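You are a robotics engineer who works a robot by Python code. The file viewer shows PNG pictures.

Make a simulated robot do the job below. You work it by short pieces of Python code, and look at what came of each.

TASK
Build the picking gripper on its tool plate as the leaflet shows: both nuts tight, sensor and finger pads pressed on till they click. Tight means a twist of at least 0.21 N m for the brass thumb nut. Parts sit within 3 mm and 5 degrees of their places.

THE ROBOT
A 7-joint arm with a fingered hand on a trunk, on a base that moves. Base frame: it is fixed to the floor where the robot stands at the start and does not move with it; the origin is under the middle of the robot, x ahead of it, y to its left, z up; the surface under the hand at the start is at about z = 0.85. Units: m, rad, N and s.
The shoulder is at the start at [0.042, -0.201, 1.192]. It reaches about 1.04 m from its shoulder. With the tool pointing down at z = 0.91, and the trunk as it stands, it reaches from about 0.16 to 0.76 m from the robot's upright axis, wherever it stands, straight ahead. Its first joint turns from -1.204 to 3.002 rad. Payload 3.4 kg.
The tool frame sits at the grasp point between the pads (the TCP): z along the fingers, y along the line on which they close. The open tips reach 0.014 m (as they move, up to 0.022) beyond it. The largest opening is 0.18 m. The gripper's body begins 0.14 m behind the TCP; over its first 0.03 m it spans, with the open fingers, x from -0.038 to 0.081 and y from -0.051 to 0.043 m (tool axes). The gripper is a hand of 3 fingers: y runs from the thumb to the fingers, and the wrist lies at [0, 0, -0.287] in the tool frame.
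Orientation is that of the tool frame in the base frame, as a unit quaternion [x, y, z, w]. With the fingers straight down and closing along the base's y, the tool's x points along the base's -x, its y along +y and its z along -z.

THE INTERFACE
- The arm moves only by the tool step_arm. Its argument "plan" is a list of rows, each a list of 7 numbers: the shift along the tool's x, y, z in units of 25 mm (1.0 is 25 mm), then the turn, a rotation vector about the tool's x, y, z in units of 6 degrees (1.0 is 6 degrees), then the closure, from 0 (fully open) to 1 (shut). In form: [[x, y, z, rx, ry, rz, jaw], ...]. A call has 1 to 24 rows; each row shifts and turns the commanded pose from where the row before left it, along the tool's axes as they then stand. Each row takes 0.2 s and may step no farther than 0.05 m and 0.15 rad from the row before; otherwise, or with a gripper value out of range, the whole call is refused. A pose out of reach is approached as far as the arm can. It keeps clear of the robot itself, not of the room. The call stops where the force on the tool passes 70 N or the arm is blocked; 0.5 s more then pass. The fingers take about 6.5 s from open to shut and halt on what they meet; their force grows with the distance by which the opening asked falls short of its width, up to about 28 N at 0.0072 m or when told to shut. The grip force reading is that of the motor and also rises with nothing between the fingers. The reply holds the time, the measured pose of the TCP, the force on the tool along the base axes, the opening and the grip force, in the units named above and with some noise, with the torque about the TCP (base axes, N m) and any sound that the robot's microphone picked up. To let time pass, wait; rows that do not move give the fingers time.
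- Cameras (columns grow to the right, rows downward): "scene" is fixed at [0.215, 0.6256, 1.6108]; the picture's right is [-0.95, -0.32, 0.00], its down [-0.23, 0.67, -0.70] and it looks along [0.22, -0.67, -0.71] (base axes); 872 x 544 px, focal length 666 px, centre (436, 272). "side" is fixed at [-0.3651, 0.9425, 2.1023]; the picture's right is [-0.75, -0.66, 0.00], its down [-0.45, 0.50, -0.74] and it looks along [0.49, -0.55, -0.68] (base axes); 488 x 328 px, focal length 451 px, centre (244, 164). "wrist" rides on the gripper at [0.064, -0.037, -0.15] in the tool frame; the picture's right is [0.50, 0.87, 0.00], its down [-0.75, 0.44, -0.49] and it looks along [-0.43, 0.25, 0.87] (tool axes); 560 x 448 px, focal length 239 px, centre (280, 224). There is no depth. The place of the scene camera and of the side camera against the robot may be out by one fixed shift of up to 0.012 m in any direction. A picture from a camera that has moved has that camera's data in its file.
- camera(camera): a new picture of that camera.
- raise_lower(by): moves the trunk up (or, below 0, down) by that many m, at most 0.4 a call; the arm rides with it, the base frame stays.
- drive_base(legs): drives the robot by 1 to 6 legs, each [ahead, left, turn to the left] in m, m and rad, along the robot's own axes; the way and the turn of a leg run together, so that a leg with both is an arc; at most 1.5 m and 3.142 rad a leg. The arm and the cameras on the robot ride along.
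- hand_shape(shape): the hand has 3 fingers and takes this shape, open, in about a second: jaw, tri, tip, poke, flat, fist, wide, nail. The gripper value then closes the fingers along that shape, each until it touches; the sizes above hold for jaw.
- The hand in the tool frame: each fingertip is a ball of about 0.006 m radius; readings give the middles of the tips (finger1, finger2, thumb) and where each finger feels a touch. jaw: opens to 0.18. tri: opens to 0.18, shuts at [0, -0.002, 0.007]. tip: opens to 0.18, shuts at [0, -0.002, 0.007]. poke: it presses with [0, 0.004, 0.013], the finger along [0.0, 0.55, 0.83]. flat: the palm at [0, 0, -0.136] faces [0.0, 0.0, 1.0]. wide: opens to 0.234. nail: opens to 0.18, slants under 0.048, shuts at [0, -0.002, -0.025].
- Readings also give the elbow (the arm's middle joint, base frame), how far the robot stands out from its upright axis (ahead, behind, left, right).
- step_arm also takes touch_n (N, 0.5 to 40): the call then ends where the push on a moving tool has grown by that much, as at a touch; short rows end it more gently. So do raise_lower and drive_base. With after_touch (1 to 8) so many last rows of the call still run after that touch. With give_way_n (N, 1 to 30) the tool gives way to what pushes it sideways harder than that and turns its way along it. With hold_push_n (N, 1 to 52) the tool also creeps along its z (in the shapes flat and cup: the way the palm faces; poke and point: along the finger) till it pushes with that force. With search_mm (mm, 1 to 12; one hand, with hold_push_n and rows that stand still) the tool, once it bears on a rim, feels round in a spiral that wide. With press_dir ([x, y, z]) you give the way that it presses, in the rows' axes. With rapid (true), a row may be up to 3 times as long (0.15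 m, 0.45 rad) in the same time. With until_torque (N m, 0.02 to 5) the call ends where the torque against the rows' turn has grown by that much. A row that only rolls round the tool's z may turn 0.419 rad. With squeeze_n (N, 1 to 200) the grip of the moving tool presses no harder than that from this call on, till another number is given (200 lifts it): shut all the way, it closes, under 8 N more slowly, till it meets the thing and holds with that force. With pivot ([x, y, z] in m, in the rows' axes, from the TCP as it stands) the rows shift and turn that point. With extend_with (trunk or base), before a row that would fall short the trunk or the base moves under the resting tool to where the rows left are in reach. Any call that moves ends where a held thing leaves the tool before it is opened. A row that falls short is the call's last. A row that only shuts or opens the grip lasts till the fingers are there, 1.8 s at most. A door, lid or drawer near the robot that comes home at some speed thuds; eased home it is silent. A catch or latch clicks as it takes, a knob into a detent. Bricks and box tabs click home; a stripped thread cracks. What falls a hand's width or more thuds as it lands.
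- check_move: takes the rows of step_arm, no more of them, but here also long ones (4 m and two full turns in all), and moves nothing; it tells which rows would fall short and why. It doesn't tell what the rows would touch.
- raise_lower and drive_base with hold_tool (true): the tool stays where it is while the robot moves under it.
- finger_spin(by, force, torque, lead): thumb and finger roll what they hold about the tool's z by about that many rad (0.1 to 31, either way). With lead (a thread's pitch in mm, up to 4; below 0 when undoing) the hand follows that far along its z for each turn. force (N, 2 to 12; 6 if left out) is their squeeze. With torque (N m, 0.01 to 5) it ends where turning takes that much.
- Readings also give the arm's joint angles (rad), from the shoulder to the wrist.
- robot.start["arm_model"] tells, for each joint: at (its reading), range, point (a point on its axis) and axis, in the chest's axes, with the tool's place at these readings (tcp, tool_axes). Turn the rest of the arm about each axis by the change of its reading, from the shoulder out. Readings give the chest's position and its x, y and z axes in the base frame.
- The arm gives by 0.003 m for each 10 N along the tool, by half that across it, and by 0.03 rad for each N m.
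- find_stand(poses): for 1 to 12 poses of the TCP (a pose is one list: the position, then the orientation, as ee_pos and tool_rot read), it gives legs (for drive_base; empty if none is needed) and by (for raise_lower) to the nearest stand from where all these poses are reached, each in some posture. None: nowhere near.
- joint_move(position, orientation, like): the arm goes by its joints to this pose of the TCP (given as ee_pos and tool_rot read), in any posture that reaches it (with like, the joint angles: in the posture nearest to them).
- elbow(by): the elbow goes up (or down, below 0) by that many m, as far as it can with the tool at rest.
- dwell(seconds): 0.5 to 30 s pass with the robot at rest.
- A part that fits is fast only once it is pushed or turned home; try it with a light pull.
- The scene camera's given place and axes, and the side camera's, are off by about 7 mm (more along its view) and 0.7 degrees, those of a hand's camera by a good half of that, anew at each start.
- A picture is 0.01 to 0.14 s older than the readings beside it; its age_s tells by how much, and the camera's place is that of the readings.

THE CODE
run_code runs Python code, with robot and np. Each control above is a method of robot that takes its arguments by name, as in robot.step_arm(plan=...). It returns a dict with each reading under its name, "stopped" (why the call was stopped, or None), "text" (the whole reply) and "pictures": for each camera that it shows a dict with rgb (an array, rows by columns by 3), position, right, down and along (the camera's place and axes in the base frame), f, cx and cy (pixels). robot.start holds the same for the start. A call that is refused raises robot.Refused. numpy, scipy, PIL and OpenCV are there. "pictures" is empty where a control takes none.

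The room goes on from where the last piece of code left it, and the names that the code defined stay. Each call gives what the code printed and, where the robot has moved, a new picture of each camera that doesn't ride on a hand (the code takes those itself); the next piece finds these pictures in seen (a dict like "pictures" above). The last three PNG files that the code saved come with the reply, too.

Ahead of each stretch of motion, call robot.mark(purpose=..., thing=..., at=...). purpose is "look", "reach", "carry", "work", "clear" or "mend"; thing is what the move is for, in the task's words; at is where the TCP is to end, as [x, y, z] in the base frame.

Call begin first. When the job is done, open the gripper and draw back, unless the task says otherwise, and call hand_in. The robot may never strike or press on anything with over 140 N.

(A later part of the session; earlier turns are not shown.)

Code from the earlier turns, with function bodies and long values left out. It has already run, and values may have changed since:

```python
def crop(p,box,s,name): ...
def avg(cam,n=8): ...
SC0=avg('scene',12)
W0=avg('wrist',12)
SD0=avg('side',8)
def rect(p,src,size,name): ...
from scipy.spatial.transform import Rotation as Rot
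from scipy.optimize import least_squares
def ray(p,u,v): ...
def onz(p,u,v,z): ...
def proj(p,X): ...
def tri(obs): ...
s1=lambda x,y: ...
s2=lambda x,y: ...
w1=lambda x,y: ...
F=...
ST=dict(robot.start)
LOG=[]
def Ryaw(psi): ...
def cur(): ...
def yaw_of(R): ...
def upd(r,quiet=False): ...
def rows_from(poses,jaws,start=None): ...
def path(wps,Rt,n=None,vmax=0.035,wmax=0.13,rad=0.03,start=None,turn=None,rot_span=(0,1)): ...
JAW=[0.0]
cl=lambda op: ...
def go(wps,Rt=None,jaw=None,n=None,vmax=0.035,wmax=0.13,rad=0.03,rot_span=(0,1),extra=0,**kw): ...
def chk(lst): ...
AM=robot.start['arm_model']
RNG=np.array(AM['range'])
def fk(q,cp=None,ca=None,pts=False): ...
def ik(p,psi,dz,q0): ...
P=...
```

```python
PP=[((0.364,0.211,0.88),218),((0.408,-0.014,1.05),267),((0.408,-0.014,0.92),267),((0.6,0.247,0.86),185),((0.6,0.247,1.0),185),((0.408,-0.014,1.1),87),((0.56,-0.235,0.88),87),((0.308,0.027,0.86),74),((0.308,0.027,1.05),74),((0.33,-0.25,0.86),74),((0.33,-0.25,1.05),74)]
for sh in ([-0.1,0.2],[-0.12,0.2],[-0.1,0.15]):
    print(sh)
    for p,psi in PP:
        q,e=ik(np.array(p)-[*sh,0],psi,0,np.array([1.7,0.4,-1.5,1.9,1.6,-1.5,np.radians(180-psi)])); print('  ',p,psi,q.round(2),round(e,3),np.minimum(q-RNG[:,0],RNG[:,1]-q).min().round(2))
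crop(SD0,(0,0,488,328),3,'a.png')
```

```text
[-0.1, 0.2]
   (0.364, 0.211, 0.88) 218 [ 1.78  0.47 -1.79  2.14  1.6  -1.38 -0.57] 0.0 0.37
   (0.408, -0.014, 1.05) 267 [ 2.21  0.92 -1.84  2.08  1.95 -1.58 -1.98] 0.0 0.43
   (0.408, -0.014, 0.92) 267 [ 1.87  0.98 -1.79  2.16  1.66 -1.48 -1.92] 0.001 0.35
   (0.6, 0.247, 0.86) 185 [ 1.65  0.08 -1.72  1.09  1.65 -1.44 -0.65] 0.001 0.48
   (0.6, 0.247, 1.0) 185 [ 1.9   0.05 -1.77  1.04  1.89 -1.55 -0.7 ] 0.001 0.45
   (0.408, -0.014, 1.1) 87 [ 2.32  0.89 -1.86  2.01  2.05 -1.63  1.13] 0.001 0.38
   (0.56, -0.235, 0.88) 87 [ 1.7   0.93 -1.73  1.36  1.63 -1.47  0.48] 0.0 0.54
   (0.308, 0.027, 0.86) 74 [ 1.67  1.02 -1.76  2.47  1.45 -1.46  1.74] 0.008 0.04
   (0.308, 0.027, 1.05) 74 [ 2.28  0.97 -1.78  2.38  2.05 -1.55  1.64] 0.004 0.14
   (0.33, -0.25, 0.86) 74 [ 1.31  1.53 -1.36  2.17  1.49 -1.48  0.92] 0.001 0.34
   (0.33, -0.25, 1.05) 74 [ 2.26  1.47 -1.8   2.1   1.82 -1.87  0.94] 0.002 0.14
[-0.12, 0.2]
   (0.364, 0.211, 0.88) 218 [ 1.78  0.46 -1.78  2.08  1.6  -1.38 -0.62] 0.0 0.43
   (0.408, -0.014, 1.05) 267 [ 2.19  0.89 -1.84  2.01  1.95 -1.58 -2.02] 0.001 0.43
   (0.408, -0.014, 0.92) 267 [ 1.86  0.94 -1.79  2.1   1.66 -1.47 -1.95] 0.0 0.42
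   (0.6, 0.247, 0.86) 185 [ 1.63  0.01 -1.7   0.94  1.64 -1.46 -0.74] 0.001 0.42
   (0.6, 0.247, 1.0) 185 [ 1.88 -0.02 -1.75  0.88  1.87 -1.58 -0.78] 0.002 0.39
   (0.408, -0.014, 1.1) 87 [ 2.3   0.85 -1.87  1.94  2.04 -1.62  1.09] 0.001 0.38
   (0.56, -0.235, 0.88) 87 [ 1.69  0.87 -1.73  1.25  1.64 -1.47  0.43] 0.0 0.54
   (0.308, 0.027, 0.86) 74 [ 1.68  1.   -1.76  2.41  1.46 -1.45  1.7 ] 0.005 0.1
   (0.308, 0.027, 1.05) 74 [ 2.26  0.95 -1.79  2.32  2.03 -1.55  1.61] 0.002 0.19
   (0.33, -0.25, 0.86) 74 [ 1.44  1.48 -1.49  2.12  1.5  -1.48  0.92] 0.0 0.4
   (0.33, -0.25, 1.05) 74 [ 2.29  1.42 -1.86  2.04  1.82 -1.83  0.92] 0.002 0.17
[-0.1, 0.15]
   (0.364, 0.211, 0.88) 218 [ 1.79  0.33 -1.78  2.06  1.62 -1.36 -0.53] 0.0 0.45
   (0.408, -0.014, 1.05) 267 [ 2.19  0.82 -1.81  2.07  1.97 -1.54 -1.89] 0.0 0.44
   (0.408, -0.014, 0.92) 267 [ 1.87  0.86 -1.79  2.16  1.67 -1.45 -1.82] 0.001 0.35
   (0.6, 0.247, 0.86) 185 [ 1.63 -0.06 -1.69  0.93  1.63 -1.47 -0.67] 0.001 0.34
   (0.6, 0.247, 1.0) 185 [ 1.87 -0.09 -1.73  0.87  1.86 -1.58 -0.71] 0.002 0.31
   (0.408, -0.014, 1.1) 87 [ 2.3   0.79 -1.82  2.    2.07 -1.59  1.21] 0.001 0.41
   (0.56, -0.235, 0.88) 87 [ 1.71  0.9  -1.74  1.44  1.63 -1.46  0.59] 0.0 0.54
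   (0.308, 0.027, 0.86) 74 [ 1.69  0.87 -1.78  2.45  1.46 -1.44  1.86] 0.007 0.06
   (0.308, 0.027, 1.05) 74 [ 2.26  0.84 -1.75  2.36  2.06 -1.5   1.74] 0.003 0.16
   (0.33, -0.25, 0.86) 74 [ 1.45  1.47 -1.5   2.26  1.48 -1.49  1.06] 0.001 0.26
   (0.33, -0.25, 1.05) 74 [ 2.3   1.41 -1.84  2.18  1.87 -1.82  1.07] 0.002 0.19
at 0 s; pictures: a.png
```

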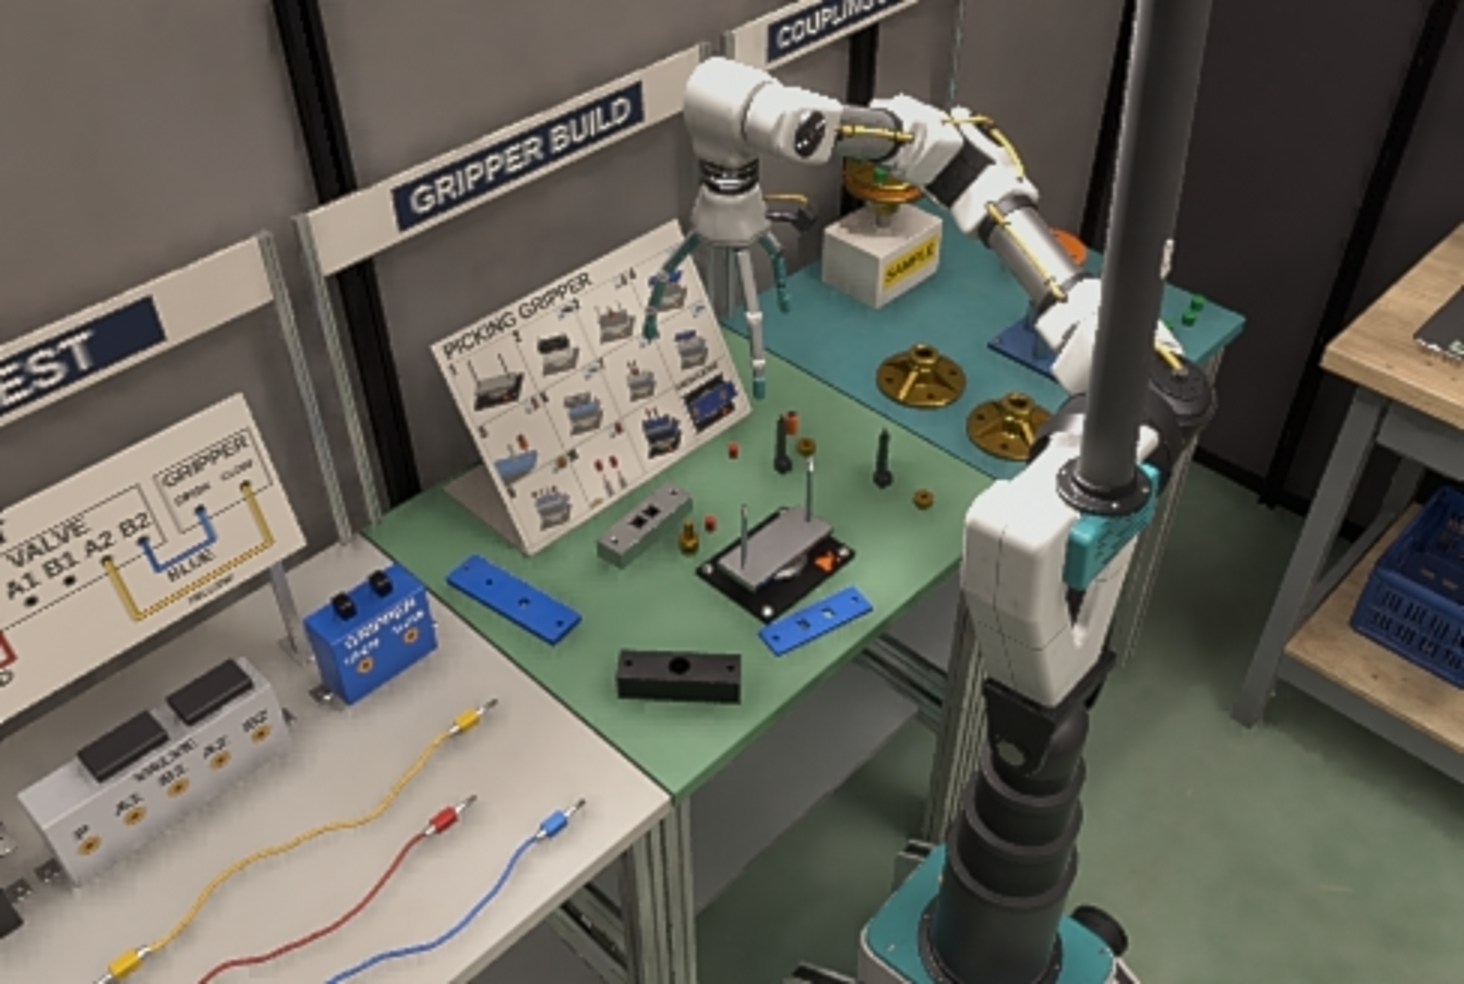

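```python
V={}
def snap(name,cams=('wrist','scene'),n=6):
    for c in cams:
        p=avg(c,n); p['st']=dict(ST); V[name+'_'+c[:2]]=p
    return V[name+'_'+cams[0][:2]]
W0['st']=SC0['st']=SD0['st']={k:v for k,v in ST.items() if k!='pictures'}
ST.pop('pictures',None)
V['0_wr']=W0;V['0_sc']=SC0;V['0_si']=SD0
robot.mark(purpose='reach',thing='black cylinder block',at=[0.364,0.211,0.885])
r=upd(robot.drive_base(legs=[[-0.13,0.18,0]]))
print(r['text'])
p=snap('1'); crop(p,(0,0,560,448),2.5,'a.png')
def camtool(p):
    P=np.array(p['st']['ee_pos']);R=Rot.from_quat(p['st']['tool_rot'])
    return R.inv().apply(p['position']-P),R.inv().apply(np.array([p['right'],p['down'],p['along']]))
print(camtool(V['0_wr']),camtool(V['1_wr']))
```

```text
t 2.3 p [0.3379 0.1781 1.1919] yaw 179.89 z [-0.002  0.   ] F [0.4, 0.4, 0.0] T [0.0, 0.03, 0.02] op 0.18 gf 0.0 stop None
   tips [[0.0831, 0.0484, 0.0074], [-0.0834, 0.0478, 0.0069], [0.0001, -0.0958, 0.0069]] q [1.957, 0.384, -1.124, 1.833, 2.039, -2.009, 0.052] {}
clock: 2.3
ee_pos: [0.3379, 0.1781, 1.1919]
tool_rot: [0.001, 1.0, 0.0, -0.001]
contact_force: [0.4, 0.4, 0.0]
wrist_torque: [0.0, 0.03, 0.02]
opening: 0.18
grasp_force: 0.0
shape: jaw
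fingertips: [[0.0831, 0.0484, 0.0074], [-0.0834, 0.0478, 0.0069], [0.0001, -0.0958, 0.0069]]
joint angles: [1.957, 0.384, -1.124, 1.833, 2.039, -2.009, 0.052]
elbow: [0.2553, -0.1379, 1.315]
trunk travel left (down, up): [-0.299, 0.243]
robot x, y, heading: [-0.1291, 0.1777, -0.002]
stands out: [0.563, 0.267, 0.265, 0.396]
chest position: [-0.1071, 0.1767, 1.1931]
chest axes: [[0.9971, -0.0014, -0.076], [0.0016, 1.0, 0.0025], [0.076, -0.0027, 0.9971]]
(array([ 0.0641, -0.0383, -0.151 ]), array([[ 0.499 ,  0.8666, -0.0009],
       [-0.7543,  0.4339, -0.4927],
       [-0.4266,  0.2466,  0.8701]])) (array([ 0.0624, -0.0378, -0.1518]), array([[ 0.4993,  0.8664, -0.0025],
       [-0.7542,  0.4332, -0.4934],
       [-0.4263,  0.2482,  0.8698]]))
at 2 s; pictures: scene, side, a.png
```

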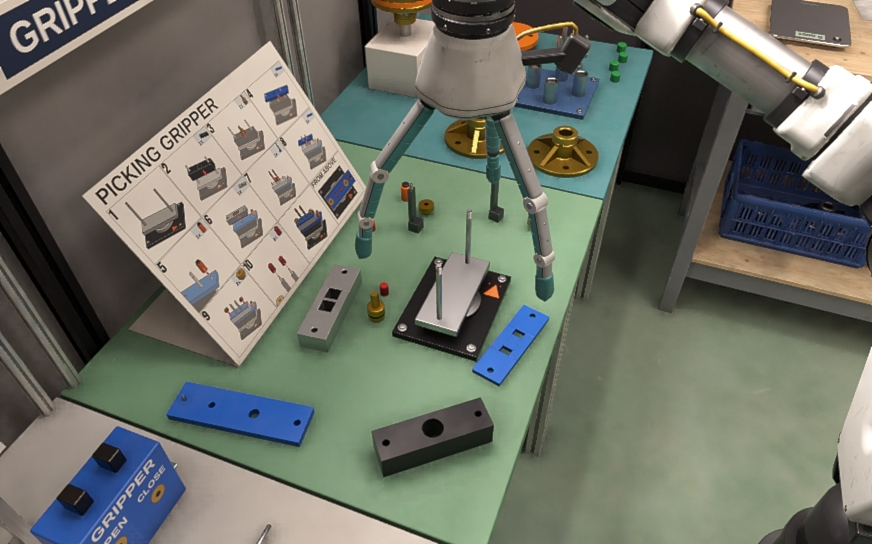

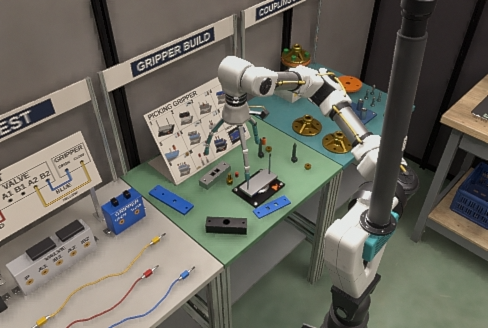

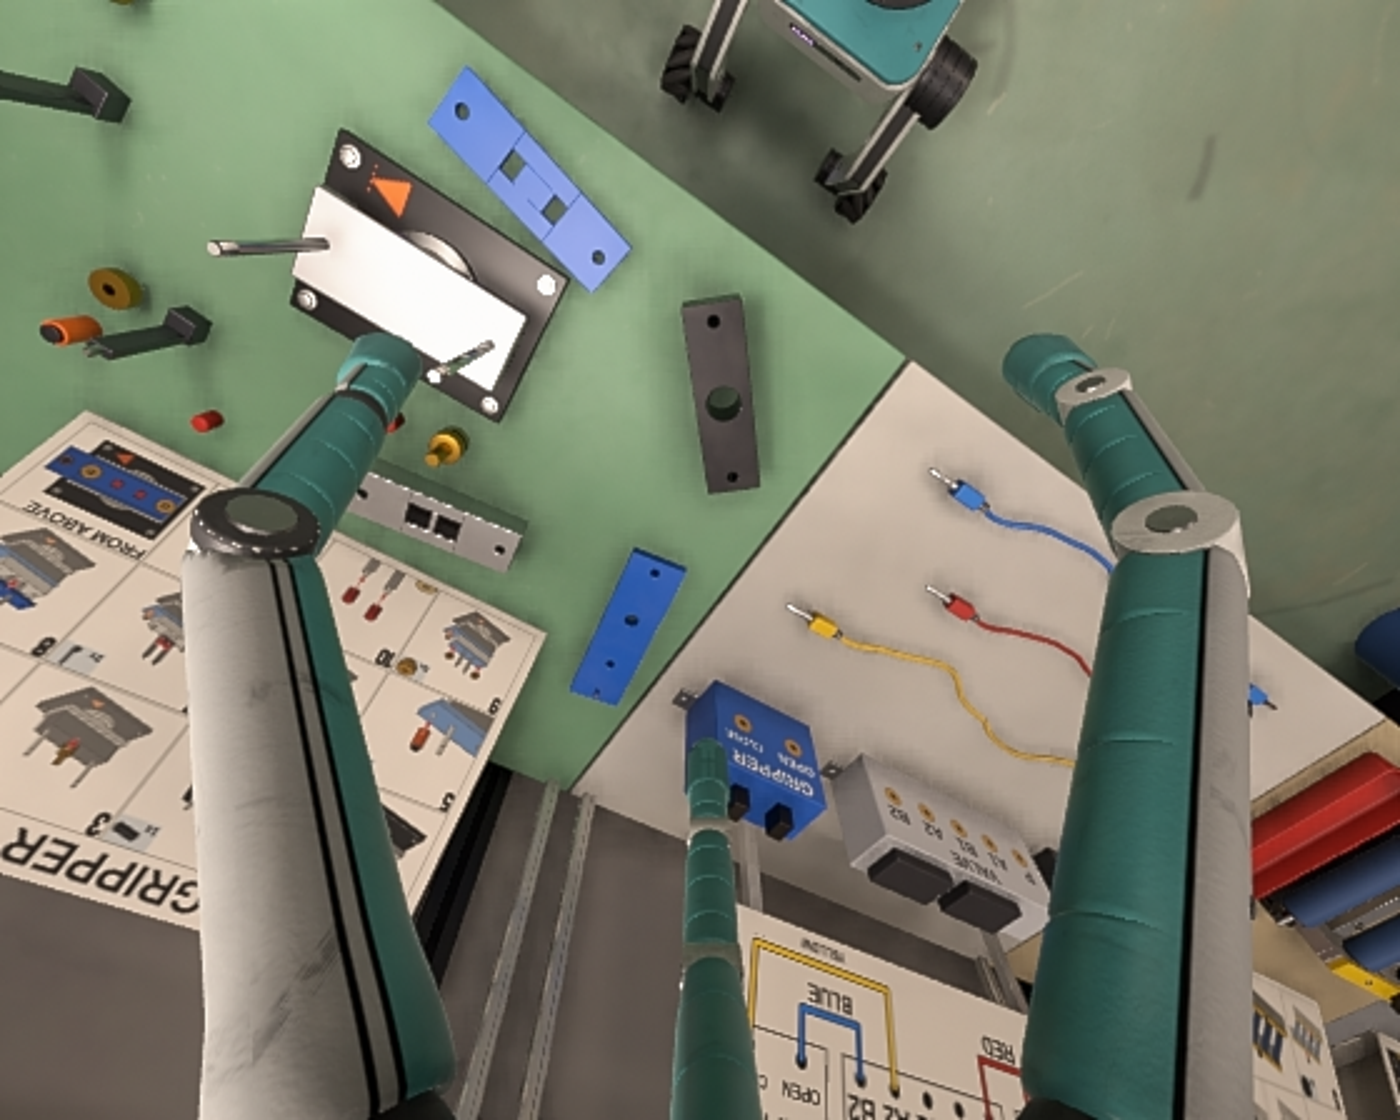

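```python
for i in range(3):
    q=robot.camera(camera='wrist')['pictures']['wrist']; print(q['position'],q['right'],q['along'])
print(V['0_wr']['position'],V['0_wr']['right'],V['0_wr']['along'])
r=go([(0.364,0.211,0.985)],218,jaw=cl(0.085),n=17)
p=snap('2'); crop(p,(0,0,560,448),2.5,'a.png'); print(camtool(p))
```

```text
[0.2757 0.1404 1.3438] [-0.4976  0.8674  0.0035] [ 0.4251  0.2473 -0.8707]
[0.2757 0.1404 1.3438] [-0.4976  0.8674  0.0035] [ 0.4251  0.2473 -0.8707]
[0.2757 0.1404 1.3438] [-0.4976  0.8674  0.0035] [ 0.4251  0.2473 -0.8707]
[ 0.4065 -0.0394  1.3437] [-0.499   0.8666  0.0019] [ 0.4249  0.2466 -0.871 ]
t 6.8 p [0.3632 0.2129 0.9871] yaw 217.81 z [0.0037 0.0076] F [-0.3, 0.8, 0.1] T [0.0, -0.01, 0.02] op 0.0844 gf 0.1 stop None
   tips [[0.0425, 0.0241, 0.0078], [-0.0422, 0.0239, 0.0076], [0.0001, -0.0493, 0.0072]] q [1.801, 0.403, -1.506, 1.998, 1.749, -1.621, -0.628] {"joints allow a turn about the tool's z of": [4.363, -2.269]}
(array([ 0.0633, -0.0371, -0.1495]), array([[ 0.4993,  0.8665, -0.0006],
       [-0.7549,  0.4348, -0.4911],
       [-0.4252,  0.2456,  0.8712]]))
at 7 s; pictures: scene, side, a.png
```

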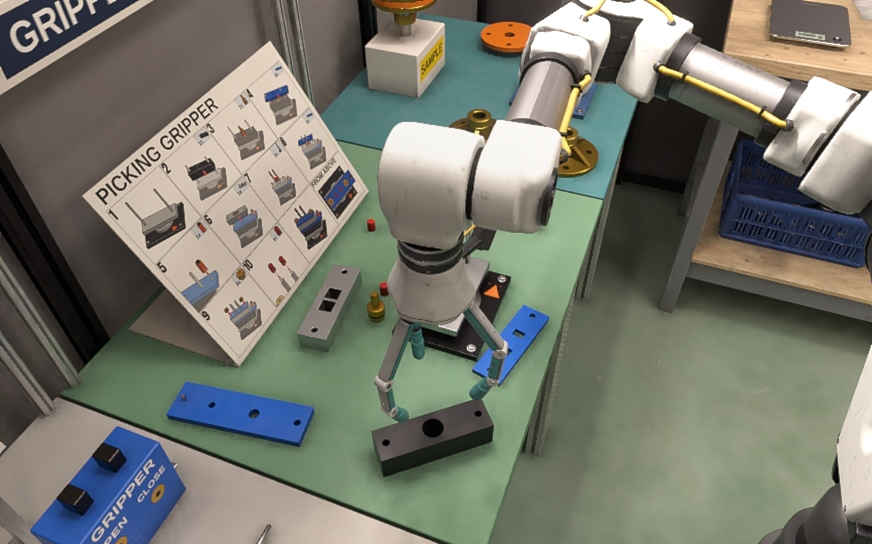

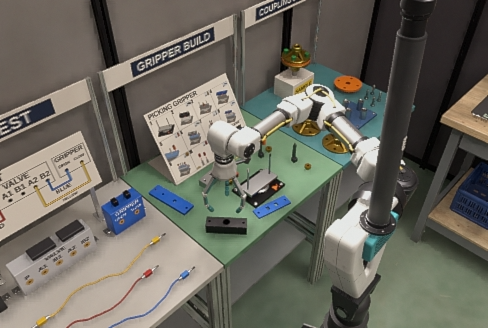

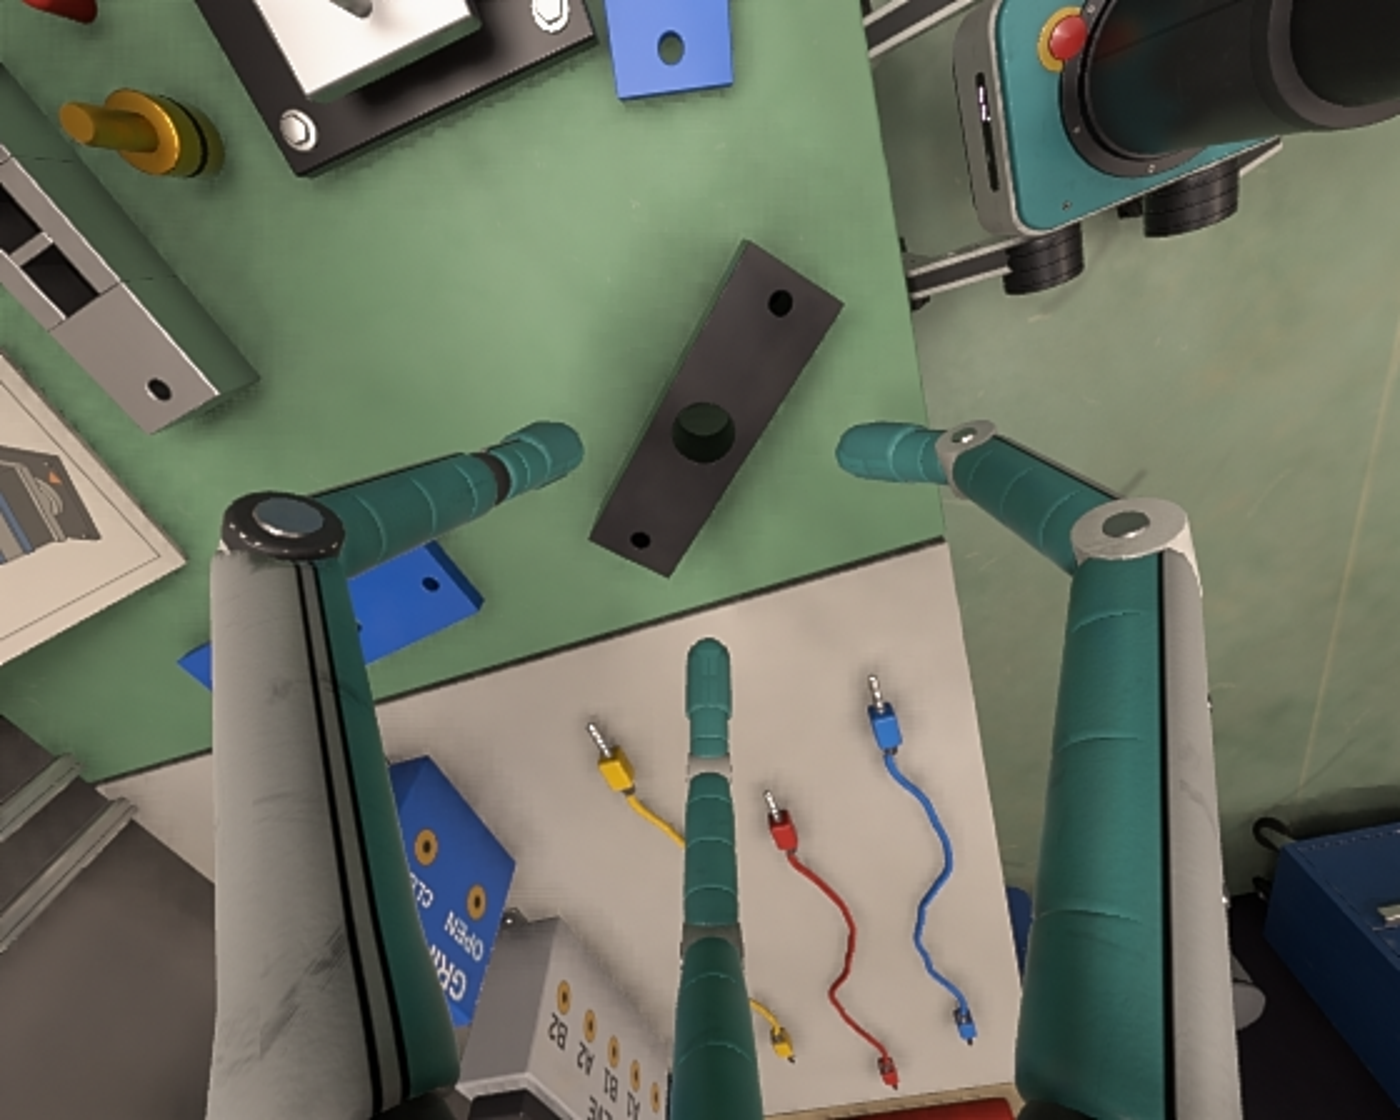

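```python
OBS=[]
for k,(a,b) in F.items(): OBS+= [('0_sc',k,*a),('0_wr',k,*b)]
def add(view,d,s=2.5,o=(0,0)):
    for k,(x,y) in d.items(): OBS.append((view,k,o[0]+x/s,o[1]+y/s))
add('1_wr',dict(rodA_top=(214,248),rodB_top=(433,376),scr1=(349,155),scr2=(306,299),scr3=(546,285),scr4=(489,405),bp1=(339,128),bp3=(568,281),bp4=(499,422),bp2=(290,301),tp1=(318,187),tp2=(292,272),tp3=(526,318),tp4=(489,390),cov_h1=(461,110),cov_h2=(598,257),cov_c1=(429,123),cov_c2=(466,67),cov_c3=(632,248),cov_c4=(592,293),gd_h1=(362,493),gd_h2=(499,549),blk_h1=(713,321),blk_h2=(732,477),lp_h1=(654,573),lp_hc=(631,620),lp_h2=(610,664),pist_top=(432,461),nut1=(109,289),sens=(51,333),pad2=(198,423)))
add('2_wr',dict(scr3=(550,9),scr4=(295,129),cov_h2=(671,47),cov_c3=(733,85),cov_c4=(619,97),gd_h2=(159,389),blk_h1=(780,302),blk_h2=(640,540),lp_h1=(430,584),pist_top=(77,122),bp4=(297,174),tp4=(306,92),tp3=(470,14)))
def corr(p,c):
    M=np.array([p['right'],p['down'],p['along']]).T; U,_,Vt=np.linalg.svd(M); M=U@Vt
    M2=M@Rot.from_rotvec(c[3:6]).as_matrix()
    return dict(position=np.array(p['position'])+M@c[:3],right=M2[:,0],down=M2[:,1],along=M2[:,2],f=p['f'],cx=p['cx'],cy=p['cy'],rgb=p['rgb'])
names=sorted({o[1] for o in OBS})
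X0=np.array([tri([(V[v],u,w) for v,k,u,w in OBS if k==n])[0] for n in names])
def res(x):
    C={v:corr(V[v],x[:6] if v.endswith('wr') else x[6:12]) for v in {o[0] for o in OBS}}; X=x[12:].reshape(-1,3)
    r=[(proj(C[v],X[names.index(k)])-[u,w])/0.35 for v,k,u,w in OBS]
    return np.r_[np.ravel(r),x[:3]/0.003,x[3:6]/0.005,x[6:9]/0.008,x[9:12]/0.01]
s=least_squares(res,np.r_[np.zeros(12),X0.ravel()],loss='soft_l1',x_scale=0.001)
print(s.x[:12],np.sqrt(np.diag(np.linalg.inv(s.jac.T@s.jac)))[:12],np.std(s.fun))
for n,X in zip(names,s.x[12:].reshape(-1,3)): print(n,X)
PT=dict(zip(names,s.x[12:].reshape(-1,3))); CW=s.x[:6];CS=s.x[6:12]
for v in ['0_wr','2_wr','0_sc','1_sc','2_sc']:
    st=V[v]['st'];T=np.array(st['ee_pos'])+Rot.from_quat(st['tool_rot']).apply(st['fingertips'])
    print(v,proj(corr(V[v],CW if v.endswith('wr') else CS),T)*(2.5 if v.endswith('wr') else 1))
```

```text
[ 0.0018 -0.0022 -0.0032  0.0151 -0.0027  0.0024 -0.0069  0.0075  0.0066  0.0008  0.0061  0.0043] [0.0012 0.0026 0.0042 0.0034 0.002  0.0012 0.0028 0.0044 0.0035 0.0037 0.0028 0.0027] 0.6853005355472336
blk_h1 [0.3136 0.1757 0.8894]
blk_h2 [0.4078 0.2487 0.8882]
bp1 [ 0.3351 -0.0969  0.8615]
bp2 [ 0.4621 -0.1043  0.8588]
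bp3 [0.3442 0.0713 0.8622]
bp4 [0.4713 0.0636 0.8604]
cov_c1 [ 0.3038 -0.0482  0.8579]
cov_c2 [ 0.2625 -0.0354  0.8595]
cov_c3 [0.3033 0.1023 0.8588]
cov_c4 [0.3443 0.0894 0.8568]
cov_h1 [ 0.2863 -0.0308  0.8593]
cov_h2 [0.3203 0.0837 0.8582]
gd_h1 [ 0.5774 -0.0114  0.8782]
gd_h2 [0.5712 0.1077 0.8773]
jaw1_top [ 0.5245 -0.1704  0.9427]
lp_h1 [0.5345 0.2418 0.8587]
lp_h2 [0.6532 0.2521 0.8581]
lp_hc [0.5935 0.247  0.8587]
nut1 [ 0.5153 -0.2173  0.8667]
pad1 [ 0.514  -0.013   0.8675]
pad2 [ 0.588  -0.1449  0.8675]
pist_top [0.5079 0.0359 0.8998]
rodA_base [ 0.4009 -0.0766  0.8904]
rodA_top [ 0.4017 -0.0758  0.9943]
rodB_base [0.4076 0.0448 0.8916]
rodB_top [0.4083 0.0437 0.9941]
scr1 [ 0.3467 -0.0862  0.8646]
scr2 [ 0.452  -0.0917  0.8641]
scr3 [0.3551 0.0592 0.8641]
scr4 [0.4604 0.0527 0.8631]
sens [ 0.5615 -0.2413  0.8809]
tp1 [ 0.3689 -0.0866  0.8923]
tp2 [ 0.4295 -0.091   0.891 ]
tp3 [0.3765 0.0595 0.8929]
tp4 [0.4388 0.0542 0.8889]
0_wr [[1019.4504  365.9676]
 [ 699.4831  763.9738]
 [ 378.215   368.4261]]
2_wr [[848.9715 449.8358]
 [696.5835 662.34  ]
 [541.2493 451.7732]]
0_sc [[457.0876 146.7384]
 [317.0809 119.8774]
 [427.1052  71.5774]]
1_sc [[543.9321 289.6501]
 [364.6312 247.3753]
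 [493.2749 174.3215]]
2_sc [[473.4294 390.7571]
 [401.0876 411.9994]
 [416.6337 351.436 ]]
at 7 s; pictures: none, as the robot has not moved
```

```python
crop(V['2_wr'],(190,80,400,300),6,'a.png')
crop(V['2_sc'],(360,320,520,480),8,'b.png')
crop(V['1_wr'],(0,10,260,200),5.5,'c.png')
```

```text
at 7 s; pictures: a.png, b.png, c.png
```

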